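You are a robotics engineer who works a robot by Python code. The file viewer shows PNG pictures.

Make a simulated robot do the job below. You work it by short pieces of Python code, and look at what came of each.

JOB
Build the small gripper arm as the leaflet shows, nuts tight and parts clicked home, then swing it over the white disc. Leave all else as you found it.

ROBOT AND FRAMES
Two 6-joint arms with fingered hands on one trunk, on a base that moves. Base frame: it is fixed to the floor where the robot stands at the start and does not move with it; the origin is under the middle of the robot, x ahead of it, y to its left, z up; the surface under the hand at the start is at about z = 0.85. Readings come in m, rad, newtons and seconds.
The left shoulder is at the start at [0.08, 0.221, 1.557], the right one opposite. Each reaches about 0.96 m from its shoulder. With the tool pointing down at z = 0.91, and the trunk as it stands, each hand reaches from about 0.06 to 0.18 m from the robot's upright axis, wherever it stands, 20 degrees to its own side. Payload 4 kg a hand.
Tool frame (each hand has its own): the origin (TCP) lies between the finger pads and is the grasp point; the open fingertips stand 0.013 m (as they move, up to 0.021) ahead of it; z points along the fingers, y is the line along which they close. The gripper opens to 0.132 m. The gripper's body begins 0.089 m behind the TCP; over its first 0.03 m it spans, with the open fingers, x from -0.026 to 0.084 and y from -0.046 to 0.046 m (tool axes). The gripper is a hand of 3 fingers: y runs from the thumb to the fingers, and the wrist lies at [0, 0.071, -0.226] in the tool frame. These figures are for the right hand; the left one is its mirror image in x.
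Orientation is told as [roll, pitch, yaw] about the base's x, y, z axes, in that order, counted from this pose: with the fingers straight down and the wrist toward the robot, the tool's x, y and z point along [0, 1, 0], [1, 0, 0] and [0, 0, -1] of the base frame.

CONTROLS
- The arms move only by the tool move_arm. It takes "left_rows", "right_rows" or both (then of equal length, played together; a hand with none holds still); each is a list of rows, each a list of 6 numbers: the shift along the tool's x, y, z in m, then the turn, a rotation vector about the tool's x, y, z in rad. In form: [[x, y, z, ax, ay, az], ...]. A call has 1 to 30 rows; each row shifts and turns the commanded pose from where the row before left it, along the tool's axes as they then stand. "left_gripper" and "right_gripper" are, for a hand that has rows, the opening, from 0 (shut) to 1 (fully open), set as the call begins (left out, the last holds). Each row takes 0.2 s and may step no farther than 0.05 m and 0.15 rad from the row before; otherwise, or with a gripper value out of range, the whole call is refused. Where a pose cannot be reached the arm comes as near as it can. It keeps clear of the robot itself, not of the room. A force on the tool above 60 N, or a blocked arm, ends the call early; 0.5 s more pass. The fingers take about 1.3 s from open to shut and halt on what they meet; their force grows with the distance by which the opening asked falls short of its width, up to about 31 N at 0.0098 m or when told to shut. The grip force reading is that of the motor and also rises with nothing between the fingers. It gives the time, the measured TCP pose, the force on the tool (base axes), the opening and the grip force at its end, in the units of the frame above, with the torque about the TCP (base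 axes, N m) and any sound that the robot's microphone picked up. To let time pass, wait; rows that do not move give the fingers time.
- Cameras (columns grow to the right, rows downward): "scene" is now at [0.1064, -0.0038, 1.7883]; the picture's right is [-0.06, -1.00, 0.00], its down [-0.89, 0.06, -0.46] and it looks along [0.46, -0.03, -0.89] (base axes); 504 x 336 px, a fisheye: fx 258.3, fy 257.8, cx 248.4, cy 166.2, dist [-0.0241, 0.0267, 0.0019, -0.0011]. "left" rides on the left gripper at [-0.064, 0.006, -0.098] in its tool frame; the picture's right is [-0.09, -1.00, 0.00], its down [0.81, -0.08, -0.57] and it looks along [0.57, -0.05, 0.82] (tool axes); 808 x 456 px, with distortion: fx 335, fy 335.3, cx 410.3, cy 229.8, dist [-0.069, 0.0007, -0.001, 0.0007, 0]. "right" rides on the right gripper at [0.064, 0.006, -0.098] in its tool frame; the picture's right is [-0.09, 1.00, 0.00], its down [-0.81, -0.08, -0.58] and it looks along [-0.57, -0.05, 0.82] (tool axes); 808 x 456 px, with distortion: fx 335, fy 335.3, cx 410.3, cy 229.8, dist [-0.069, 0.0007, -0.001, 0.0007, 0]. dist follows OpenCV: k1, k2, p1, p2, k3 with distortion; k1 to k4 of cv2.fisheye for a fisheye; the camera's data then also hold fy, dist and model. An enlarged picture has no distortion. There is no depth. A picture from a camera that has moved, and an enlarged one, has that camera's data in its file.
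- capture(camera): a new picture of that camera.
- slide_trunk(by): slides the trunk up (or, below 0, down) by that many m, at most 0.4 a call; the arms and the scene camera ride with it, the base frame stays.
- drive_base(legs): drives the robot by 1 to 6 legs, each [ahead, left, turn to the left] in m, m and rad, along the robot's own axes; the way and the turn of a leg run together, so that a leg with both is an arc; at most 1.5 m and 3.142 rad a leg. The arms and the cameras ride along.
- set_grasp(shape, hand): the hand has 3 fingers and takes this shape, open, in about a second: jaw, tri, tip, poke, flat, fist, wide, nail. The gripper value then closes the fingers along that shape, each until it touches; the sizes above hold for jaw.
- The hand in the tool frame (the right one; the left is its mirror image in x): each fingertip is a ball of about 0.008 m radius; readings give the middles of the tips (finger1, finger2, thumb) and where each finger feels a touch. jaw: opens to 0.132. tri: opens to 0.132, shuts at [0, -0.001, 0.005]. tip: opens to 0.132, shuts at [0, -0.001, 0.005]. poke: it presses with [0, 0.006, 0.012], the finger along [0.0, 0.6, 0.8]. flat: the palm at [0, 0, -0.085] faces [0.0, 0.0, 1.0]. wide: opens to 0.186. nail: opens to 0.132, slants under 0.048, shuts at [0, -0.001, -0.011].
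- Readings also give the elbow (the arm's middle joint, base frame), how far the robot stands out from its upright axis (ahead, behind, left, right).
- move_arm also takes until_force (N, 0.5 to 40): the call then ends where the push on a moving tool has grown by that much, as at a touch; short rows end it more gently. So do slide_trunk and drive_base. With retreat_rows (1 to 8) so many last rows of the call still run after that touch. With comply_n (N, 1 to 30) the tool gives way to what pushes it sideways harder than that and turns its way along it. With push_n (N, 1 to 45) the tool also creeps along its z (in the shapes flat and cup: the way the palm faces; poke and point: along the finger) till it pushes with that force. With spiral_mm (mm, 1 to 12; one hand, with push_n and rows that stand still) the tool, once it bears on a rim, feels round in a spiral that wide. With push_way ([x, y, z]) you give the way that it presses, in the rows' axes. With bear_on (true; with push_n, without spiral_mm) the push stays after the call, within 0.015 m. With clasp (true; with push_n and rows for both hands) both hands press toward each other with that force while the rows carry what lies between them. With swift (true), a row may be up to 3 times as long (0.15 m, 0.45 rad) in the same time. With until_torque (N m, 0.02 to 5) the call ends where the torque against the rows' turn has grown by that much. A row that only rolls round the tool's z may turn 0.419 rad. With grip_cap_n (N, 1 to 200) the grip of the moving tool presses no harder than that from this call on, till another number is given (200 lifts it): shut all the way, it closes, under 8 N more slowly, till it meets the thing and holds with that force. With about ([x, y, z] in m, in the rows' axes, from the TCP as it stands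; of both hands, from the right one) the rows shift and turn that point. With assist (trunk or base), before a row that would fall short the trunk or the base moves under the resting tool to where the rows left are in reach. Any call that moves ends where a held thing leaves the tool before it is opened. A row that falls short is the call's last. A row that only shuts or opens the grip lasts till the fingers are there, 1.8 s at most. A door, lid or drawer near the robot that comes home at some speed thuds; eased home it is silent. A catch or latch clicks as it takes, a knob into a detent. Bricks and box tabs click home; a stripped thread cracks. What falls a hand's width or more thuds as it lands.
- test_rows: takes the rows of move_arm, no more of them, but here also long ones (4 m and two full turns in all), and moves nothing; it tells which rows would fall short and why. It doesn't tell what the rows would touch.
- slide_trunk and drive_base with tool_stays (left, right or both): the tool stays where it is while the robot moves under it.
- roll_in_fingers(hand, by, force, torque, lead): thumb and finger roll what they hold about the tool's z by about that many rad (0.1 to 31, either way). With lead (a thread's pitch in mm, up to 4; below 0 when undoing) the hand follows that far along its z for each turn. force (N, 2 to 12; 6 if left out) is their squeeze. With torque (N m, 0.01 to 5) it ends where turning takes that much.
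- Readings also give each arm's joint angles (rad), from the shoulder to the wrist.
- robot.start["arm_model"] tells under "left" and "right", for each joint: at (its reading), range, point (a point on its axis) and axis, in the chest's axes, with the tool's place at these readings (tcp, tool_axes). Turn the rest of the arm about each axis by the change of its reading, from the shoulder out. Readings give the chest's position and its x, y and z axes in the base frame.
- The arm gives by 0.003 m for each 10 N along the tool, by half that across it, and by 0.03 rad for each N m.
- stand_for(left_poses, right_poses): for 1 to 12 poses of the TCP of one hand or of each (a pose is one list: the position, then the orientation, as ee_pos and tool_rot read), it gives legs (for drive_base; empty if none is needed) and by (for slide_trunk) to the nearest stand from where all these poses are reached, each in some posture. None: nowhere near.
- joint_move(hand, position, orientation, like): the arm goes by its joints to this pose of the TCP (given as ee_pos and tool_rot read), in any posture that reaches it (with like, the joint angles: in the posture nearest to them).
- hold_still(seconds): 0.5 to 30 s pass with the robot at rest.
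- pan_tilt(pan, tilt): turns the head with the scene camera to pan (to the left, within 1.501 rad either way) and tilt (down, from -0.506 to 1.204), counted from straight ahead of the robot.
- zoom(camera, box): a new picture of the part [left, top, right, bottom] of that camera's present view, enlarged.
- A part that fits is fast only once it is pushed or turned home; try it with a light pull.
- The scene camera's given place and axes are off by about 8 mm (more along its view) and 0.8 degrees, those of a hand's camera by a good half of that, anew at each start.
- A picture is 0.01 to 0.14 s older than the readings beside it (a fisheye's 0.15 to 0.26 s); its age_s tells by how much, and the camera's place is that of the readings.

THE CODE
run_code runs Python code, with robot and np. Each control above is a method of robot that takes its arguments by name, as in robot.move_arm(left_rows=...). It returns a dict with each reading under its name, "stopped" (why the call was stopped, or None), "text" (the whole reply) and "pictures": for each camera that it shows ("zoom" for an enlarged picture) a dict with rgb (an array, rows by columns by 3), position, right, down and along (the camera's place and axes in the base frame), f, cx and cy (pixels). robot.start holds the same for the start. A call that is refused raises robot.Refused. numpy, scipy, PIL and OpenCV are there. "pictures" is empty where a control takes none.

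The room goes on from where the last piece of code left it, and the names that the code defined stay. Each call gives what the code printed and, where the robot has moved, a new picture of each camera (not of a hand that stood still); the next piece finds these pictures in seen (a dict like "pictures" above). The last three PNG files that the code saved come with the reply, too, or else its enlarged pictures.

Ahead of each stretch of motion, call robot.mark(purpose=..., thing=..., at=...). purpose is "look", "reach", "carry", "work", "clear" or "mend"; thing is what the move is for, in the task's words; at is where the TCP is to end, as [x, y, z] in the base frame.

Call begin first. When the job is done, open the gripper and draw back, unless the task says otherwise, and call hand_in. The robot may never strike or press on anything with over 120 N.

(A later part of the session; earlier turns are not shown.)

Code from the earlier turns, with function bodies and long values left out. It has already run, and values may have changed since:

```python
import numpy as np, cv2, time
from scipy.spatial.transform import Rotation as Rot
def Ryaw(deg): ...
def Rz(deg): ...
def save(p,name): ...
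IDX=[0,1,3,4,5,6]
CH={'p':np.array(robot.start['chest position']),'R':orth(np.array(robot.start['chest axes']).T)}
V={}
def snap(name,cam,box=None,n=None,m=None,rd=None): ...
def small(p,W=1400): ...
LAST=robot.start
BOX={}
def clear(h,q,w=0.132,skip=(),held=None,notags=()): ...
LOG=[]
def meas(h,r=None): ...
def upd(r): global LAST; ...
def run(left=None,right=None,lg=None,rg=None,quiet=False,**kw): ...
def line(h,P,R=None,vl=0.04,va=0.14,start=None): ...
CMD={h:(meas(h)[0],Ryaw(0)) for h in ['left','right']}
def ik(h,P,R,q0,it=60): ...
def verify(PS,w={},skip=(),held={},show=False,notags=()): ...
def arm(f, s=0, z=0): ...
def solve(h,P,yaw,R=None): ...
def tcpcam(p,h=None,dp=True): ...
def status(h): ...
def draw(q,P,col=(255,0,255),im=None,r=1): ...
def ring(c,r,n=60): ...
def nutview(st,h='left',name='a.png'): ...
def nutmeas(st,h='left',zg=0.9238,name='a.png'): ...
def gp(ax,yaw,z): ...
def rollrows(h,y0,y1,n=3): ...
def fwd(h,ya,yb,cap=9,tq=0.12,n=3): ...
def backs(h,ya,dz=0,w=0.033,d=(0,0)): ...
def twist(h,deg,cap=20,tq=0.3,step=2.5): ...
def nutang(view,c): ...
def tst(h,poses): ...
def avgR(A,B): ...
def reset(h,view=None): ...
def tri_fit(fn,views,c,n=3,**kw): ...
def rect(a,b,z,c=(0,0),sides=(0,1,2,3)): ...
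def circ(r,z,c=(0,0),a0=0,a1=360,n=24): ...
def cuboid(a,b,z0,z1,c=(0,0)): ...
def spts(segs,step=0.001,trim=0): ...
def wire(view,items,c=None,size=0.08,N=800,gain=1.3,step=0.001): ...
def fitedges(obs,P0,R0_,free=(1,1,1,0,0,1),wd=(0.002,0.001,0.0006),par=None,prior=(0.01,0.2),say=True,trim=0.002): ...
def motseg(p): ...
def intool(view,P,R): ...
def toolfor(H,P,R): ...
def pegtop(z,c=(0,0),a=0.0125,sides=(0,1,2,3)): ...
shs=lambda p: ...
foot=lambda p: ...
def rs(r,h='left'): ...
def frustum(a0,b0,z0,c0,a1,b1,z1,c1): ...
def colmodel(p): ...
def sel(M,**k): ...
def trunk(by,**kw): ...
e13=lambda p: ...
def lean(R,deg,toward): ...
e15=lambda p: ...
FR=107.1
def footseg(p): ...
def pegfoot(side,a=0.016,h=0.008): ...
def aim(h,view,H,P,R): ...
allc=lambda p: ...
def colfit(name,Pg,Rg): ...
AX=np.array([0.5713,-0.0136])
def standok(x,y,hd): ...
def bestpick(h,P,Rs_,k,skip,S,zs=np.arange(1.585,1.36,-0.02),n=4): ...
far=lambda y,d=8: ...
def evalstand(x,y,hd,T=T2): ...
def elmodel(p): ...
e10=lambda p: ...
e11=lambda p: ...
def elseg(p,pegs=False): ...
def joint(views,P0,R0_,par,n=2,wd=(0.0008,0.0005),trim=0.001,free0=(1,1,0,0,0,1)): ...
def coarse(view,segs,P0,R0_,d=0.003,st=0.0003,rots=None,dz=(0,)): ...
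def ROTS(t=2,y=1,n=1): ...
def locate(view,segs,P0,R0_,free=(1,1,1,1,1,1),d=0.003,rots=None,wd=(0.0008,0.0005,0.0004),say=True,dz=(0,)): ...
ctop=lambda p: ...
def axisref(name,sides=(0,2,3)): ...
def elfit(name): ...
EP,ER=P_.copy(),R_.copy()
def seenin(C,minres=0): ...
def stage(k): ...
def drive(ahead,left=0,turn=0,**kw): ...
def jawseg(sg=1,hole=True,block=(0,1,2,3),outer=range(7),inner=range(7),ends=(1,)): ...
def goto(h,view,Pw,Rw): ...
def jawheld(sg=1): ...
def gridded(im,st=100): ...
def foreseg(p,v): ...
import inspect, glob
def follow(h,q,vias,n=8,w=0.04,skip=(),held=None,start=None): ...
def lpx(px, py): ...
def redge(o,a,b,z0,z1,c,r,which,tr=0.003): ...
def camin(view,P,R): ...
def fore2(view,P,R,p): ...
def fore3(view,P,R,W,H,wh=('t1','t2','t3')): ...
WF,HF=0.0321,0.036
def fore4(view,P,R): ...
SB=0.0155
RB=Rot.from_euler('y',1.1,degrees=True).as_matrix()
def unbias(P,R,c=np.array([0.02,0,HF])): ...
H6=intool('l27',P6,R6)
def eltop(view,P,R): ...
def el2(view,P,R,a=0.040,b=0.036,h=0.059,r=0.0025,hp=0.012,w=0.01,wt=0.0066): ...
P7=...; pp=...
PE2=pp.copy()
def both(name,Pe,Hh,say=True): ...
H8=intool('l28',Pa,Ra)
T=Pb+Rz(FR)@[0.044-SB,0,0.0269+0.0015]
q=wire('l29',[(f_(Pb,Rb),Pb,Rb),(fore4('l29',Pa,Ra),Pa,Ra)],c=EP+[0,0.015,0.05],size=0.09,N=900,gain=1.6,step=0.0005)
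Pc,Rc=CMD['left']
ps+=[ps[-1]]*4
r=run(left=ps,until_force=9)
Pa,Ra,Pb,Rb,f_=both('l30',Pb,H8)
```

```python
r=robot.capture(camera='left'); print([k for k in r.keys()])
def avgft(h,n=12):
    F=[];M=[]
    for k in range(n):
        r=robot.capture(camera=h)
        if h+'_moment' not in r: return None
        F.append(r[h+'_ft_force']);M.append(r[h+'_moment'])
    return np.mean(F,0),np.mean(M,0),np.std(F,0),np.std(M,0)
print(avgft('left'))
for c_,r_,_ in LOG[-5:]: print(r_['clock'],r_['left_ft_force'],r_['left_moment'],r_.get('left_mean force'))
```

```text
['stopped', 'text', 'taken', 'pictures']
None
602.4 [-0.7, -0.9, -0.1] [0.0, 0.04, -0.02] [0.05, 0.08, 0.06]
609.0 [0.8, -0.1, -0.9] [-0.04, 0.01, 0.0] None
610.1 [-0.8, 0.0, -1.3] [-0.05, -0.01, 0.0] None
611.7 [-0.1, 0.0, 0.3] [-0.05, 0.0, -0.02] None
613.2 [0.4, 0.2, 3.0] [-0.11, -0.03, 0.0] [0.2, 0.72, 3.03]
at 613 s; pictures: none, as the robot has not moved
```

```python
def avgft(h,n=16):
    F=[];M=[]
    for k in range(n):
        r=robot.test_rows(**{h+'_rows':[[0,0,0,0,0,0]]})
        if h+'_moment' not in r: print(r.keys()); return None
        F.append(r[h+'_ft_force']);M.append(r[h+'_moment'])
    print('clock',r['clock']);return np.mean(F,0),np.mean(M,0),np.std(F,0),np.std(M,0)
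print(avgft('left')); print(avgft('right',8))
```

```text
dict_keys(['stopped', 'text', 'every row is in reach', 'left fingertips at the last pose, as now bent (base frame)', 'pictures'])
None
dict_keys(['stopped', 'text', 'every row is in reach', 'right fingertips at the last pose, as now bent (base frame)', 'pictures'])
None
at 613 s; pictures: scene
```

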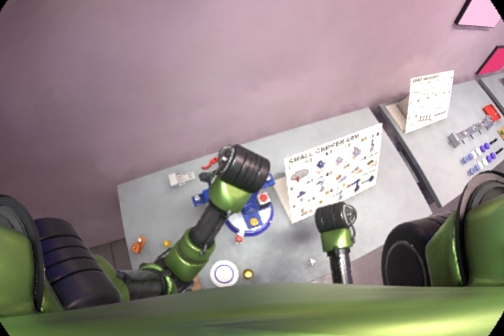

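```python
Pc,Rc=CMD['left']; fv=Rz(FR)@[1,0,0]; sv=Rz(FR)@[0,1,0]
ps=[(Pc-fv*0.0005*k,Rc) for k in range(1,6)]; ps+=[ps[-1]]*4
r=run(left=ps); rs(r); print('F in model axes',Rz(-FR)@r['left_mean force'],'M',Rz(-FR)@r['left_moment'])
Pa,Ra,Pb,Rb,f_=both('l31',Pb,intool('l30',Pa,Ra))
q=wire('l31',[(f_(Pb,Rb),Pb,Rb),(fore4('l31',Pa,Ra),Pa,Ra)],c=EP+[0,0.015,0.05],size=0.09,N=900,gain=1.6,step=0.0005); save(q,'a.png')
```

```text
t=615.1 stopped: None {'left_mean force': [0.12, -1.01, -0.97], 'left_touch': [[-0.0119, 0.0151, 0.0049], [0.0118, 0.0153, 0.0047], [0.0006, -0.0164, 0.0033]], 'right_mean force': [0.35, 0.02, 0.05], 'right_touch': [[0.0113, 0.0079, 0.0043], [-0.0107, 0.0089, 0.0046], [-0.0002, -0.0095, 0.0032]], "left joints allow a turn about the tool's z of": [0.698, -0.175]}
  left [0.5583 0.023  1.1553] [  -1.66   -0.86 -162.66] err mm [-1.2  0.1  1.1] F [0.0, -0.7, -0.3] M [-0.05, -0.02, -0.02] w 0.0278 grip 31.0 q [-0.78 -0.01  2.3  -0.64 -1.88 -2.4 ] chest z 1.5594
t 615.1 z [0.5583, 0.023, 1.1553] F [0.0, -0.7, -0.3] mean [0.12, -1.01, -0.97] M [-0.05, -0.02, -0.02] heard None 
F in model axes [-1.0006  0.1823 -0.97  ] M [-0.0044  0.0537 -0.02  ]
fit [ 0.5687 -0.0023  1.1323] rpy [  1.58  -0.96 107.17] par [] rms mm 0.03
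fit [ 0.5765 -0.0286  1.1058] rpy [  0.     0.   106.97] par [] rms mm 0.02
socket minus peg top (front, left, up) mm [-1.71 -0.26  0.  ] turn [1.58 0.14 0.22]
at 615 s; pictures: scene, a.png
```

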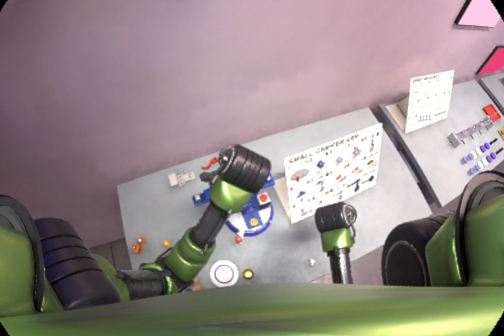

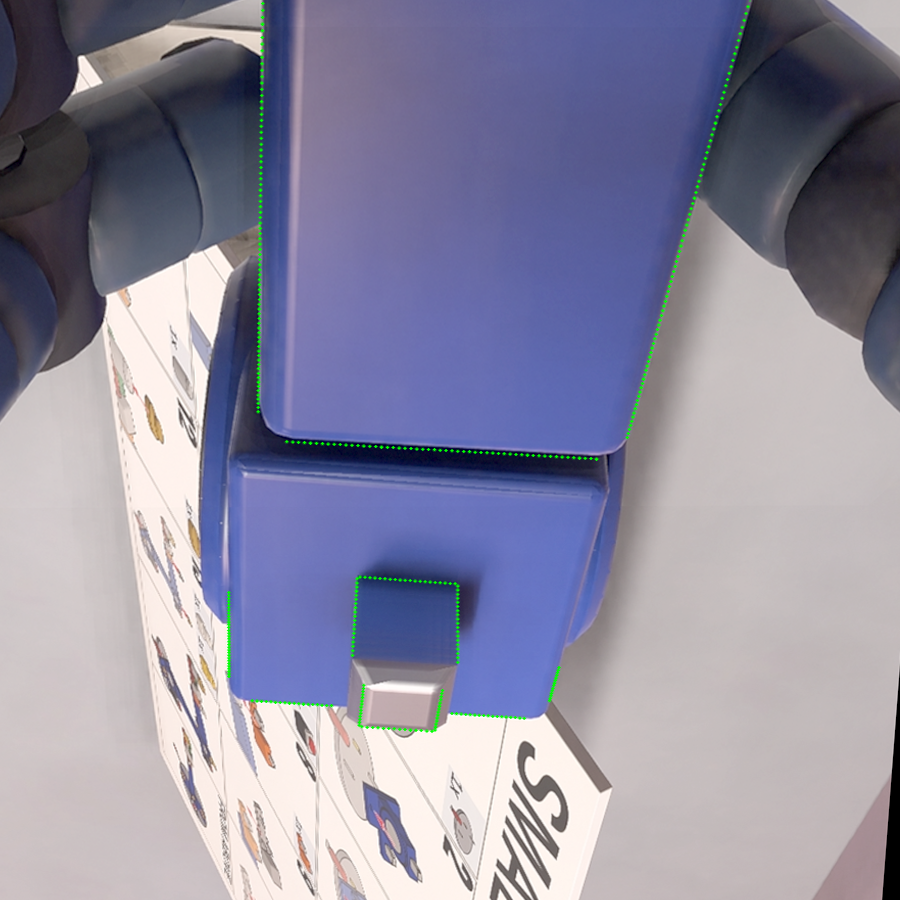

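```python
Pc,Rc=CMD['left']; Rn=Rot.from_rotvec(fv*np.radians(-0.6)).as_matrix()@Rc; Pn=Pc-fv*0.0005+sv*0.0002
ps=[(Pn-[0,0,0.0016*k],Rn) for k in range(1,14)]
r=run(left=ps,until_force=9); rs(r); print('F in model axes',Rz(-FR)@r['left_ft_force'],'M',Rz(-FR)@r['left_moment'])
Pa,Ra,Pb,Rb,f_=both('l32',Pb,intool('l31',Pa,Ra))
q=wire('l32',[(f_(Pb,Rb),Pb,Rb),(fore4('l32',Pa,Ra),Pa,Ra)],c=EP+[0,0.015,0.05],size=0.09,N=900,gain=1.6,step=0.0005); save(q,'a.png')
```

```text
t=618.4 stopped: stopped in row 13 (left hand): the force on the tool changed by as much as was asked; the commanded pose now lies on the row's line, as far along as the tool got {'left_touch': [[-0.0122, 0.0152, 0.0042], [0.0118, 0.0141, 0.0051], [0.0001, -0.0169, 0.0027]], 'right_touch': [[0.0112, 0.0079, 0.0046], [-0.0108, 0.0089, 0.0044], [0.0005, -0.0101, 0.0023]], "left joints allow a turn about the tool's z of": [0.698, -0.349], 'heard': 'snap', 'stopped in row 13 (left hand)': "the force on the tool changed by as much as was asked; the commanded pose now lies on the row's line, as far along as the tool got"}
  left [0.5591 0.0228 1.138 ] [  -2.23    0.   -162.72] err mm [-0.4  0.5  4.6] F [-1.9, 1.4, 1.0] M [-0.02, -0.13, -0.01] w 0.0278 grip 30.9 q [-0.8  -0.04  2.27 -0.65 -1.84 -2.36] chest z 1.5583
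t 618.4 z [0.5591, 0.0228, 1.138] F [-1.9, 1.4, 1.0] mean None M [-0.02, -0.13, -0.01] heard snap stopped in row 13 (left hand): the force on the tool changed
F in model axes [1.8968 1.4044 1.    ] M [-0.1184  0.0573 -0.01  ]
fit [ 0.5665 -0.0027  1.1167] rpy [  0.19  -0.94 107.31] par [] rms mm 0.03
fit [ 0.5743 -0.0283  1.1059] rpy [  0.     0.   107.08] par [] rms mm 0.02
socket minus peg top (front, left, up) mm [ -2.42  -0.01 -15.68] turn [0.19 0.16 0.23]
at 618 s; pictures: scene, left, a.png
```

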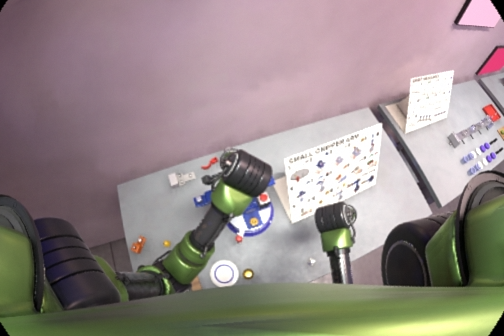

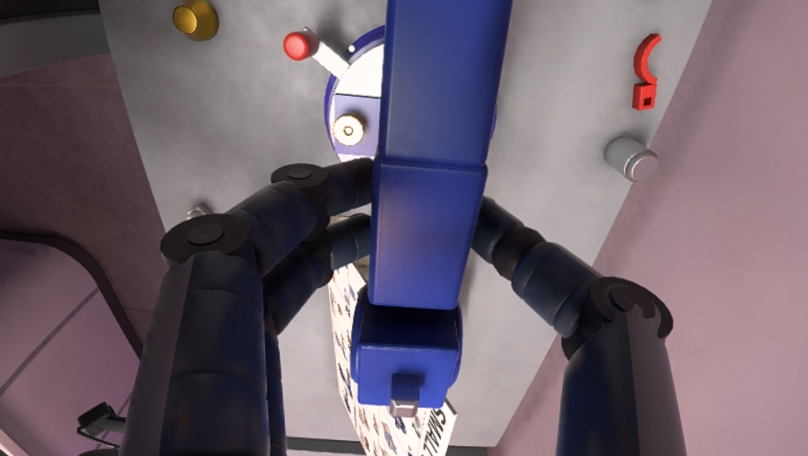

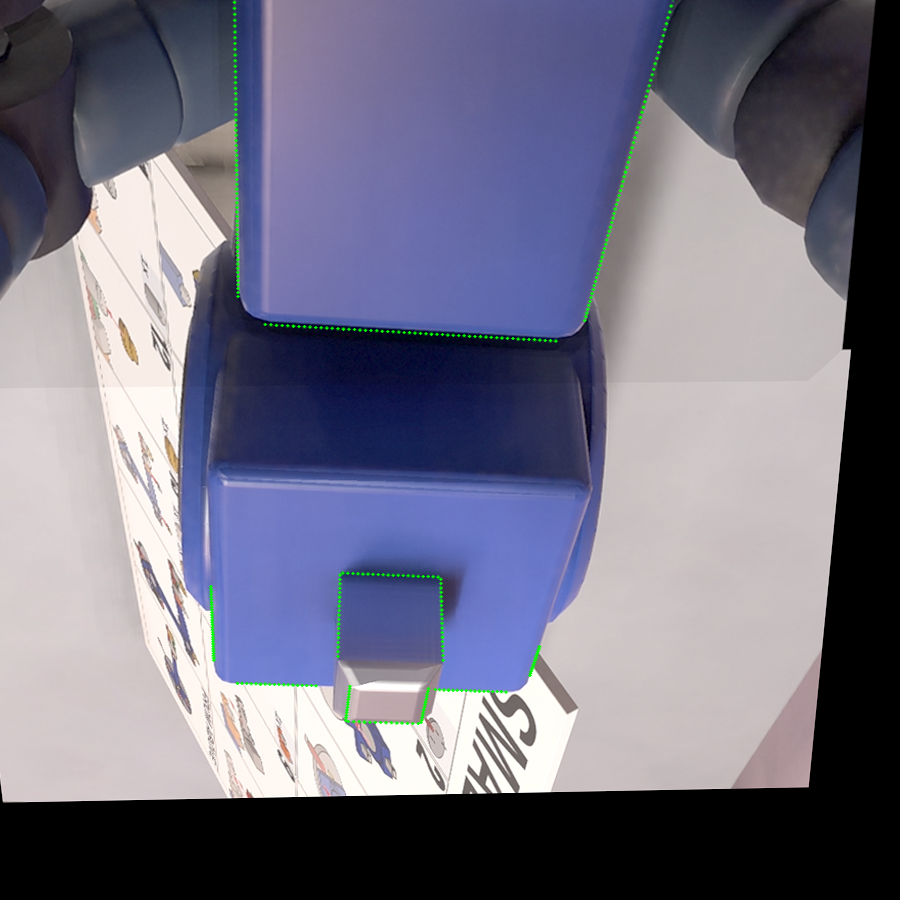

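```python
reset('left','l32'); Pc,Rc=CMD['left']
ps=[(Pc+[0,0,0.0012*k],Rc) for k in range(1,4)]; ps+=[ps[-1]]*3
r=run(left=ps); rs(r)
Pa2,Ra2,Pb2,Rb2,f_=both('l33',Pb,intool('l32',Pa,Ra))
```

```text
t=619.7 stopped: None {'left_mean force': [-2.17, 1.35, -4.14], 'left_touch': [[-0.0117, 0.015, 0.0037], [0.0121, 0.0148, 0.005], [-0.0007, -0.0174, 0.0035]], 'right_mean force': [0.49, -0.22, 0.3], 'right_touch': [[0.0111, 0.0079, 0.0039], [-0.0107, 0.008, 0.0045], [0.0, -0.0099, 0.0033]], "left joints allow a turn about the tool's z of": [0.698, -0.175]}
  left [0.5591 0.0228 1.1383] [  -2.23   -0.11 -162.72] err mm [ 1.1 -0.5 -4.9] F [-2.4, 1.9, -3.9] M [-0.05, -0.09, -0.02] w 0.0278 grip 30.9 q [-0.8  -0.03  2.27 -0.65 -1.84 -2.37] chest z 1.5584
t 619.7 z [0.5591, 0.0228, 1.1383] F [-2.4, 1.9, -3.9] mean [-2.17, 1.35, -4.14] M [-0.05, -0.09, -0.02] heard None 
fit [ 0.5666 -0.0027  1.1167] rpy [  0.16  -1.04 107.35] par [] rms mm 0.04
fit [ 0.5742 -0.028   1.106 ] rpy [  0.     0.   107.23] par [] rms mm 0.02
socket minus peg top (front, left, up) mm [ -2.76  -0.04 -15.84] turn [0.16 0.06 0.12]
at 620 s; pictures: scene, 1050_zoom.png, 1051_zoom.png, 1052_zoom.png
```

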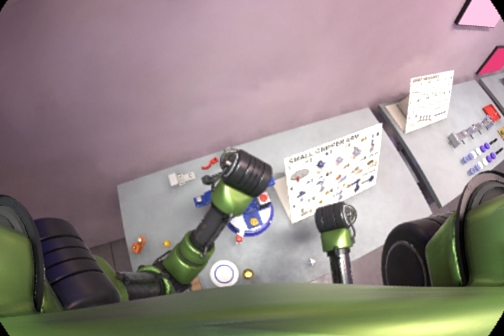

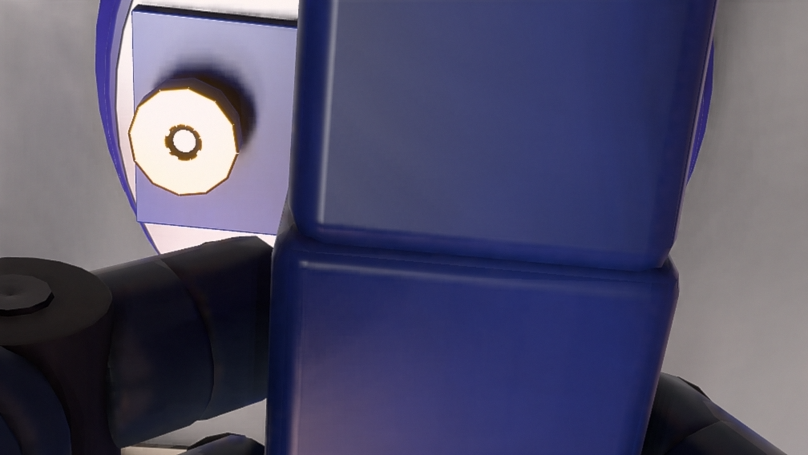

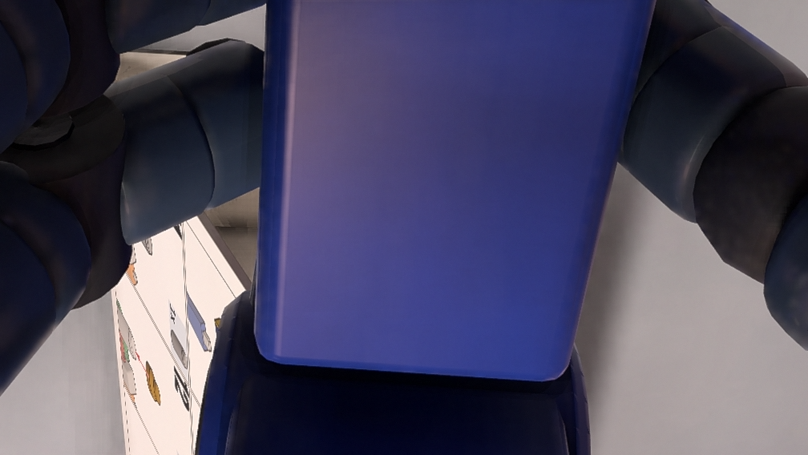

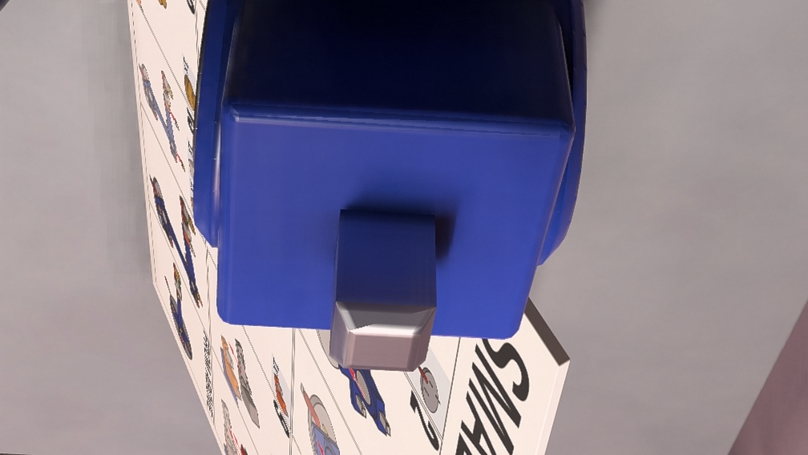

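```python
stage(5)
def atstand(x,z=None,y=0):
    upd(LAST); CH['p']=CH['p']+[x-LAST['robot x, y, heading'][0],y-LAST['robot x, y, heading'][1],0]
    if z: CH['p'][2]=z
def trypose(h,P,R,seed,w=0.05,skip=(),held=None):
    q,ok,m=ik(h,np.array(P,float),R,seed); return q[IDX].round(2),bool(ok),round(float(m),2),clear(h,q,w,('table',)+tuple(skip),held)
sq=lambda a,b,c,d,e,f:np.array([a,b,0,c,d,e,f])
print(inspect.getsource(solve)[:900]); print(BOX['motorB'],BOX['wrist'])
for x in (0,0.03,0.06,0.09):
  for z in (1.558,1.58):
    atstand(x,z); print('x',x,'z',z)
    for y in (184,94,-86): print('  motor pick',y,trypose('left',[0.239,0.061,0.872],Ryaw(y),sq(-0.8,-0.1,1.5,-0.6 if y>100 else (0.7 if y>0 else -0.7),-1.3,-2.4 if y>100 else (2.2 if y>0 else -1)),skip=('motorB',)))
    print('  motor place',trypose('left',arm(-0.059,0,1.135),Ryaw(197),sq(-0.78,0,2.0,-0.6,-1.6,-2.4),skip=('m_elp','m_elp2')))
    print('  wrist pick',trypose('left',[0.426,0.4215,0.872],Ryaw(68),sq(0.5,0.2,1.2,0.4,-1.9,0.7),skip=('wrist',)),trypose('left',[0.426,0.4215,0.872],Ryaw(-112),sq(0.3,0.2,1.2,-0.4,-1.3,-2.4),skip=('wrist',)))
    print('  wrist place',trypose('left',arm(0.149,0,1.145),Ryaw(197),sq(-0.4,0,2.2,-0.4,-1.6,-2.6),skip=('m_fore2',)))
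upd(LAST)
```

```text
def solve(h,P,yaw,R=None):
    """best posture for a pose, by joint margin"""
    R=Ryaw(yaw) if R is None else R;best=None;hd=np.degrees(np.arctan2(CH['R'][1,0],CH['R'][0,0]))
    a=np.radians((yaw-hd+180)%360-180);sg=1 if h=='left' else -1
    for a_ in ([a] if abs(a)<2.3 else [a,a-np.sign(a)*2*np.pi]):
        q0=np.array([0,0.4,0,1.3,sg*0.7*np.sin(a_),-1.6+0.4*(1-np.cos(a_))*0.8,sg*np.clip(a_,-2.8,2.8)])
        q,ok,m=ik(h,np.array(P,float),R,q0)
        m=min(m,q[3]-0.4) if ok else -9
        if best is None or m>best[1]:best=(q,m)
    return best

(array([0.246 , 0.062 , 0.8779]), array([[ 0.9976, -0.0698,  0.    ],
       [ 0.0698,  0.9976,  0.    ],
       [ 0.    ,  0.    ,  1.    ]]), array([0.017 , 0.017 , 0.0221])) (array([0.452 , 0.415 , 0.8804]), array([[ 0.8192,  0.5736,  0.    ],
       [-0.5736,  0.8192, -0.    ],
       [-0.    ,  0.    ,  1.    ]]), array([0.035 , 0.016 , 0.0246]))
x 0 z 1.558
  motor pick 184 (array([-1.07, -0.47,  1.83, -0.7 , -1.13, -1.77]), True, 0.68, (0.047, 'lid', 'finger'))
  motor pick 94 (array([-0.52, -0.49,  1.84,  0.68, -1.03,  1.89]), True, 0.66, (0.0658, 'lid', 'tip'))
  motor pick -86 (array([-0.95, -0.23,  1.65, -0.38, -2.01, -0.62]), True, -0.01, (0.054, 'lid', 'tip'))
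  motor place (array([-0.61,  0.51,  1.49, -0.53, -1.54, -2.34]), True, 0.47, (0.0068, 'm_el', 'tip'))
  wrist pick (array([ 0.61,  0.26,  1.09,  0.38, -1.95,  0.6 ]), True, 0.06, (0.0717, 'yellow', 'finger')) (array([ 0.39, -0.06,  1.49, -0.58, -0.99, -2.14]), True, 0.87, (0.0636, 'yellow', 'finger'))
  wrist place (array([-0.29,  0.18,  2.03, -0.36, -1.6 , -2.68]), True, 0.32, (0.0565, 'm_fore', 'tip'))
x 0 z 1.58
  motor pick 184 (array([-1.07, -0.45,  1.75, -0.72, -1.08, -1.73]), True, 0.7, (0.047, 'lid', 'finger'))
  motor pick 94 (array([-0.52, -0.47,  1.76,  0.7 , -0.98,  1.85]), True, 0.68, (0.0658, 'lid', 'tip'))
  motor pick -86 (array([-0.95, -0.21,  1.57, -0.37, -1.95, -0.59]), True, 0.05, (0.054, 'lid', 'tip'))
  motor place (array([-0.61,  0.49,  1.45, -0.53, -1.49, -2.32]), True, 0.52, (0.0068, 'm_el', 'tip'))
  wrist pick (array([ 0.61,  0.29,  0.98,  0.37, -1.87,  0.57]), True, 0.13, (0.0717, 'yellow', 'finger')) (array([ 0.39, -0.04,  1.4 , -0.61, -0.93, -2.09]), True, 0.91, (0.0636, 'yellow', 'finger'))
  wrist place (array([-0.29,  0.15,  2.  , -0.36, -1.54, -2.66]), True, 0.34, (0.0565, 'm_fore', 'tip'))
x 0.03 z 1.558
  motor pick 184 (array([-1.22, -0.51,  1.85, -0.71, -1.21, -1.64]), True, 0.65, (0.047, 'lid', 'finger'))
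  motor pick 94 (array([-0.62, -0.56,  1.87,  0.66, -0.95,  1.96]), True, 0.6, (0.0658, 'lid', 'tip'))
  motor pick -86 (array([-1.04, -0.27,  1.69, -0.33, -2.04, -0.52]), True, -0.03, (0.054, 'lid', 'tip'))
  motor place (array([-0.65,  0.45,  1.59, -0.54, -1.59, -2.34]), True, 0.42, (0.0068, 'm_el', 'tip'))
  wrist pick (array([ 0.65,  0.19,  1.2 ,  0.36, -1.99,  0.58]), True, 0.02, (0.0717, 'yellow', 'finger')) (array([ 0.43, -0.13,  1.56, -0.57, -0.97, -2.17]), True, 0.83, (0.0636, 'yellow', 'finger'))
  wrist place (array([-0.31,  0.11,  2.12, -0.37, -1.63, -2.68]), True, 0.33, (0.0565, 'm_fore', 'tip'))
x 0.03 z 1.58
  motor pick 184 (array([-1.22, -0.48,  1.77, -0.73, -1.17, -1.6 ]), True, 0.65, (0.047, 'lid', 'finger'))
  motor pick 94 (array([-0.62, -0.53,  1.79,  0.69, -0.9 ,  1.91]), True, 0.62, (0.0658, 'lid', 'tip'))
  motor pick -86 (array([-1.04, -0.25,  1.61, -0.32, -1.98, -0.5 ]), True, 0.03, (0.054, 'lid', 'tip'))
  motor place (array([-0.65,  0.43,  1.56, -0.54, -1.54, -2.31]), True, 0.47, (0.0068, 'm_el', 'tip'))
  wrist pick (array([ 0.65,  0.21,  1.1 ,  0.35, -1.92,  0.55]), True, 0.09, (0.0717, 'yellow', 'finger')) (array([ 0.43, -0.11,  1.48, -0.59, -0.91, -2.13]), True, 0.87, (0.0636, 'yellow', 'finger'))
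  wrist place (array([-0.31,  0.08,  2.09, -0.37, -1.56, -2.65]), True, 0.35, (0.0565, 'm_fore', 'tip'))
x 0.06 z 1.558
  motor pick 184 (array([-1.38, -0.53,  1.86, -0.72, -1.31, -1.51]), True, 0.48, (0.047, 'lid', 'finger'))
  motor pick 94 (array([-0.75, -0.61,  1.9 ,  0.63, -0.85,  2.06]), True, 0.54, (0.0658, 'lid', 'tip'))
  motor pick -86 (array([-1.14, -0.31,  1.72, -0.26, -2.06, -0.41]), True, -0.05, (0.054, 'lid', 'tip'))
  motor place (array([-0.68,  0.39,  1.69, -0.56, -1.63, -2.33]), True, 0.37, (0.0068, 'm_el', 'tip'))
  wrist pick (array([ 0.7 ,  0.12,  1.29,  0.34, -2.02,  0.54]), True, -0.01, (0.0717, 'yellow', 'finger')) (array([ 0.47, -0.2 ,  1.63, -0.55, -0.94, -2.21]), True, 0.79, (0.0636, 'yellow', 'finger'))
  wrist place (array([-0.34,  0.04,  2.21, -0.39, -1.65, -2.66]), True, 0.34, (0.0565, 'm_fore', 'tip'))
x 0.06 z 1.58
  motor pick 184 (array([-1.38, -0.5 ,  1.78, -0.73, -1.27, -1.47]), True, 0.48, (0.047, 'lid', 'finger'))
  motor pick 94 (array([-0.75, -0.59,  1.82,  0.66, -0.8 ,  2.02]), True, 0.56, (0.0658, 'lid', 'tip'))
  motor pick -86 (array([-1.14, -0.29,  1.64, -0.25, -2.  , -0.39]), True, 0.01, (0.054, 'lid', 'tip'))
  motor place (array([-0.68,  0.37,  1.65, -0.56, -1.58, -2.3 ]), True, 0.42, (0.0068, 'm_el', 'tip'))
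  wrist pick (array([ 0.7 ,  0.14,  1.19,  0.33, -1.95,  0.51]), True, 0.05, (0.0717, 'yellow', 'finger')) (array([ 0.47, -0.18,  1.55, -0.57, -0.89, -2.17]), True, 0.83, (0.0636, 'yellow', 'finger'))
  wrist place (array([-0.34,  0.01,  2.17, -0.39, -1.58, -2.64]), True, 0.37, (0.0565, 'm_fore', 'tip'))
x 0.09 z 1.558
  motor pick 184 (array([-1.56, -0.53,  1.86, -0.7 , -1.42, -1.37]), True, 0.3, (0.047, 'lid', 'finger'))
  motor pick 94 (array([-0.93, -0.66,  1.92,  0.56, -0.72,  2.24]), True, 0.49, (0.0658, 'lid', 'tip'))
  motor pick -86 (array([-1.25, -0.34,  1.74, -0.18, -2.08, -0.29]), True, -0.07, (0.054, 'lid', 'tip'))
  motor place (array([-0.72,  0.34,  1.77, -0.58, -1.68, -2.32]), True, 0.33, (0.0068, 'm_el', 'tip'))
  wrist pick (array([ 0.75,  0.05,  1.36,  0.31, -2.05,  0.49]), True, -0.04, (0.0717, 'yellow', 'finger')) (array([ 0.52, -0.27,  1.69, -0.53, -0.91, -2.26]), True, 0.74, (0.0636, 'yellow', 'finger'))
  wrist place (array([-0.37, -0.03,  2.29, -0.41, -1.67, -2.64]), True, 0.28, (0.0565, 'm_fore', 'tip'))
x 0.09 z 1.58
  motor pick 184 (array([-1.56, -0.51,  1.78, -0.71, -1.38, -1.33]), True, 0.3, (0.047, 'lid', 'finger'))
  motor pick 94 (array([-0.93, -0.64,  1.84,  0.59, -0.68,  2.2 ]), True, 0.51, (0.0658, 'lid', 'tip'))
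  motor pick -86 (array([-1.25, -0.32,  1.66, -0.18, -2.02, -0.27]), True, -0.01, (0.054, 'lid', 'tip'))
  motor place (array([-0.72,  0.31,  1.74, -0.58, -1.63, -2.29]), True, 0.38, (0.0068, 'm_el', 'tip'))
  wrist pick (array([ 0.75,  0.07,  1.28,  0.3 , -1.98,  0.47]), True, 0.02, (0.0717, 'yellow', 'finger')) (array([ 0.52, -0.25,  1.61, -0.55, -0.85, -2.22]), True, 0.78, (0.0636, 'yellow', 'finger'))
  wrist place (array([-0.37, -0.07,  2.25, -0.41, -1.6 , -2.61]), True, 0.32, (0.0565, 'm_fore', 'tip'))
at 620 s; pictures: none, as the robot has not moved
```

```python
Pc,Rc=CMD['left']
robot.mark(purpose='clear',thing='forearm',at=[float(Pc[0]),float(Pc[1]),1.19])
P0_=Pc-[0,0,0.002]+[-0.0005,0.0003,0]
r=run(left=[(P0_,Rc)]*2,lg=0.052/0.132)
ps=line('left',P0_+[0,0,0.052],Ryaw(197)); verify({'left':ps},skip=('m_fore','m_elp','m_elp2'))
r=run(left=ps)
snap('l34','left'); save(small(V['l34']),'a.png'); status('left')
```

```text
t=620.7 stopped: None {'right_touch': [[0.0115, 0.0078, 0.0037], [-0.0119, 0.0088, 0.0041], [0.0004, -0.0098, 0.0037]], "left joints allow a turn about the tool's z of": [0.698, -0.349]}
  left [0.559  0.0219 1.1396] [  -2.35   -0.29 -162.78] err mm [ 1.5 -1.7 -1.6] F [-0.1, 0.4, -1.2] M [0.02, 0.01, 0.01] w 0.0489 grip 0.1 q [-0.8  -0.03  2.27 -0.65 -1.84 -2.36] chest z 1.559
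left 2 rows; joint margin 0.05, largest joint step 0.06 bad [] clearance (0.0166, 'm_el', 'tip', 0) end q [-0.78  0.05  2.37 -0.65 -1.95 -2.47]
arm to arm 0.1592 [(np.float64(0.026), np.float64(0.0193))]
every row is in reach
t=621.7 stopped: None {'right_touch': [[0.0107, 0.0082, 0.004], [-0.0111, 0.0087, 0.0038], [0.0001, -0.0101, 0.0028]], "left joints allow a turn about the tool's z of": [0.698, 0.0]}
  left [0.5598 0.0225 1.1915] [  -0.17   -0.46 -163.12] err mm [ 2.3 -1.1 -1.7] F [0.1, 0.6, -0.4] M [0.0, -0.02, 0.02] w 0.0516 grip 0.0 q [-0.78  0.04  2.37 -0.65 -1.96 -2.46] chest z 1.559
left cam tcp [0.5583 0.0224 1.1915] [  -0.07   -0.38 -163.03] | read [0.5598 0.0225 1.1915] [  -0.17   -0.46 -163.12] | cmd [0.5575 0.0236 1.1932] [   0.    0. -163.] | cam-cmd [ 0.7 -1.2 -1.8] read-cmd [ 2.3 -1.1 -1.7]
at 622 s; pictures: scene, left, a.png
```

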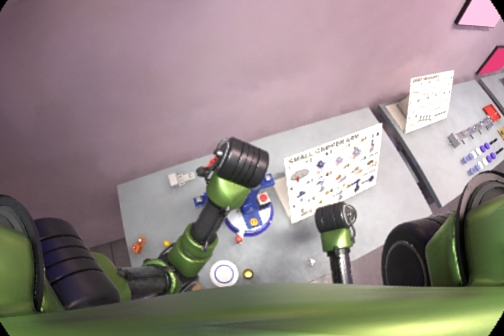

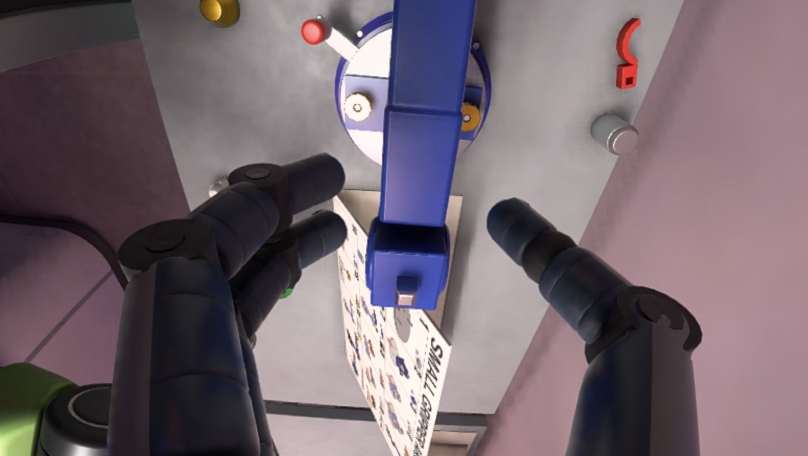

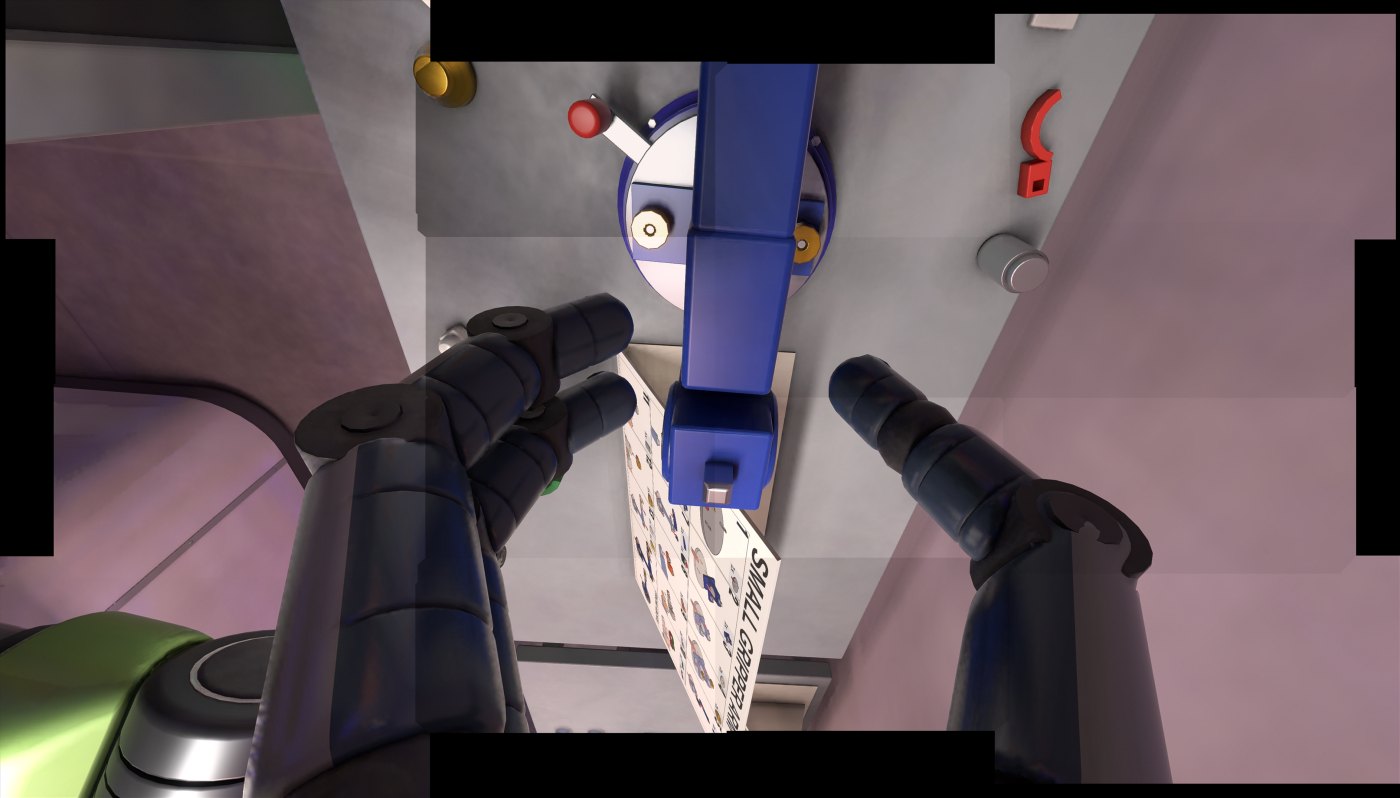

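```python
f=lambda v,P,R:el2(v,P,R,hp=PE2[0],w=PE2[1],wt=PE2[2])
for v in ('l33','l34'):
    Pb_,Rb_=locate(v,f(v,Pb2,Rz(FR)),Pb2,Rz(FR),free=(1,1,1,0,0,1),d=0.003,wd=(0.0008,0.0005,0.0004,0.0004),say=False)
    print(v,'elbow',(Rz(-FR)@(Pb_-np.r_[AX,0])*1000).round(2),Rot.from_matrix(Rb_).as_euler('xyz',degrees=True).round(2))
    for W in (0.031,0.032):
        S=fore3(v,Pa2,Rz(FR),W,0.038)
        P_,R_=locate(v,S,Pa2-[0,0,0.002],Rz(FR),free=(1,1,1,0,0,1),d=0.003,wd=(0.0012,0.0008,0.0005,0.0004),say=False)
        print('   W',W,(Rz(-FR)@(P_-Pb_)*1000).round(2),Rot.from_matrix(R_).as_euler('xyz',degrees=True).round(2))
q=wire('l34',[(f('l34',Pb_,Rb_),Pb_,Rb_),(S,P_,R_)],c=EP+[0,0.03,0.05],size=0.11,N=1100,gain=1.6,step=0.001); save(q,'a.png')
```

```text
l33 elbow [ -14.62    1.42 1106.01] [  0.     0.   107.24]
   W 0.031 [29.53  0.17 12.3 ] [  0.     0.   107.31]
   W 0.032 [26.7  -0.12  9.56] [  0.     0.   107.27]
l34 elbow [ -15.94    1.84 1105.92] [  0.     0.   107.14]
   W 0.031 [30.2   0.2  13.77] [  0.     0.   107.51]
   W 0.032 [27.29 -0.05  9.48] [  0.     0.   107.52]
at 622 s; pictures: a.png
```

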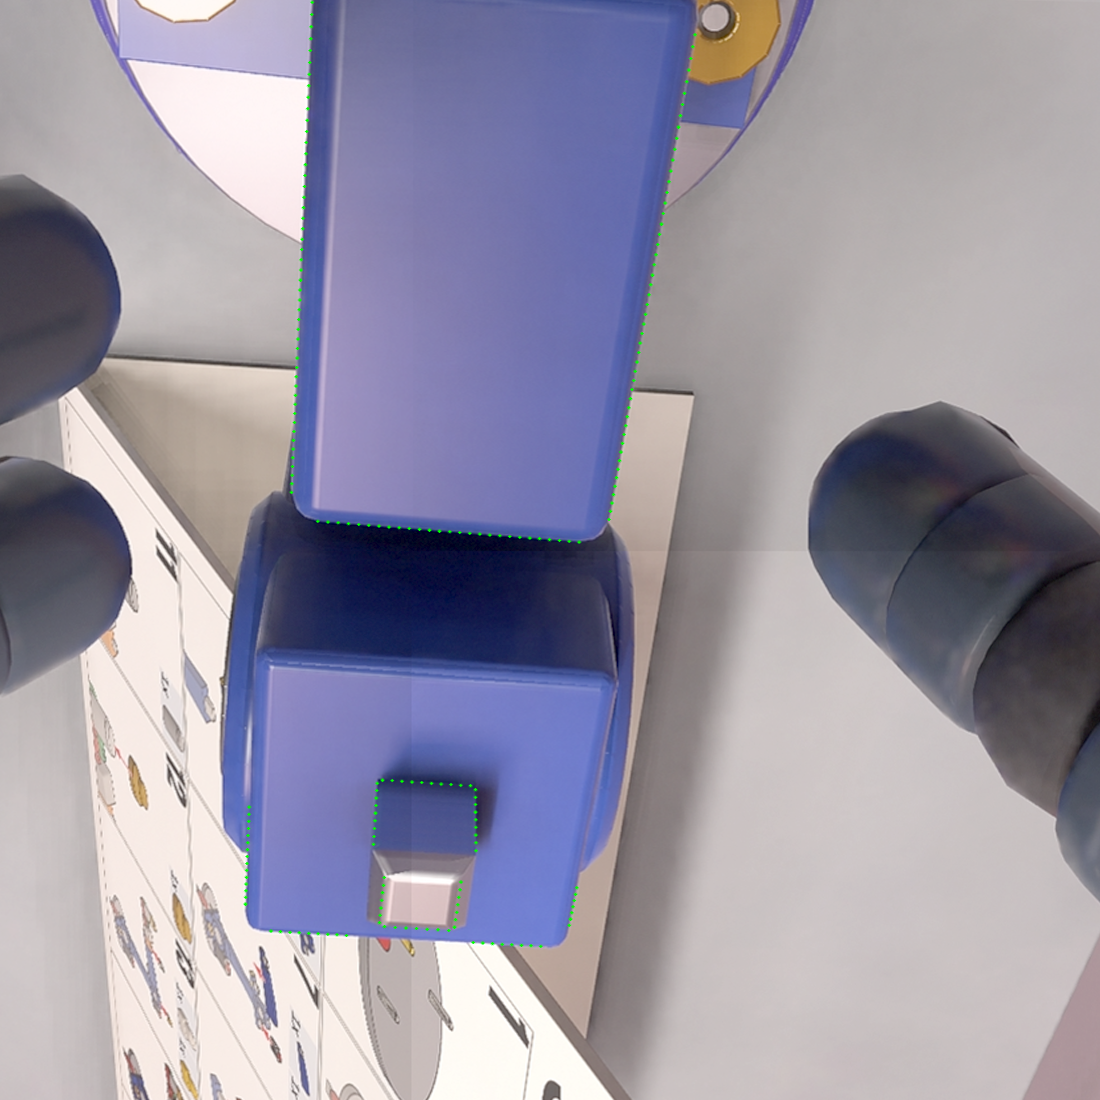

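```python
robot.mark(purpose='reach',thing='small motor',at=[0.239,0.061,0.872])
r=drive(-0.19)
snap('l35','left'); save(small(V['l35']),'a.png'); status('left')
snap('s7','scene',box=[120,130,330,320],n=3,m=3); save(small(V['s7']),'b.png')
```

```text
base [ 0.1912  0.0002 -0.004 ] -> [ 0.0024 -0.0037 -0.004 ] stands out [0.437, 0.29, 0.321, 0.343] None
t=623.8 stopped: None {'right_touch': [[0.0107, 0.0073, 0.0043], [-0.0103, 0.0094, 0.0048], [-0.0002, -0.0099, 0.0018]]}
  left [0.3644 0.0224 1.1912] [  -0.17   -0.29 -163.29] err mm [-4.3  2.7 -2. ] F [0.0, 0.1, -0.3] M [0.01, 0.0, 0.0] w 0.0523 grip 0.1 q [-0.78  0.04  2.37 -0.65 -1.96 -2.46] chest z 1.5605
  right [ 0.2603 -0.2819  0.9914] [ -0.4    0.11 109.84] err mm [-10.9   2.    1.4] F [-0.1, 0.6, -0.4] M [0.04, 0.02, 0.02] w 0.0159 grip 31.0 q [-0.04 -0.62  2.26 -0.67 -1.42 -1.85] chest z 1.5605
left cam tcp [0.3647 0.0228 1.1917] [  -0.13   -0.22 -163.24] | read [0.3644 0.0224 1.1912] [  -0.17   -0.29 -163.29] | cmd [0.3687 0.0197 1.1932] [   0.    0. -163.] | cam-cmd [-4.1  3.  -1.5] read-cmd [-4.3  2.7 -2. ]
at 624 s; pictures: scene, right, left, a.png, b.png
```

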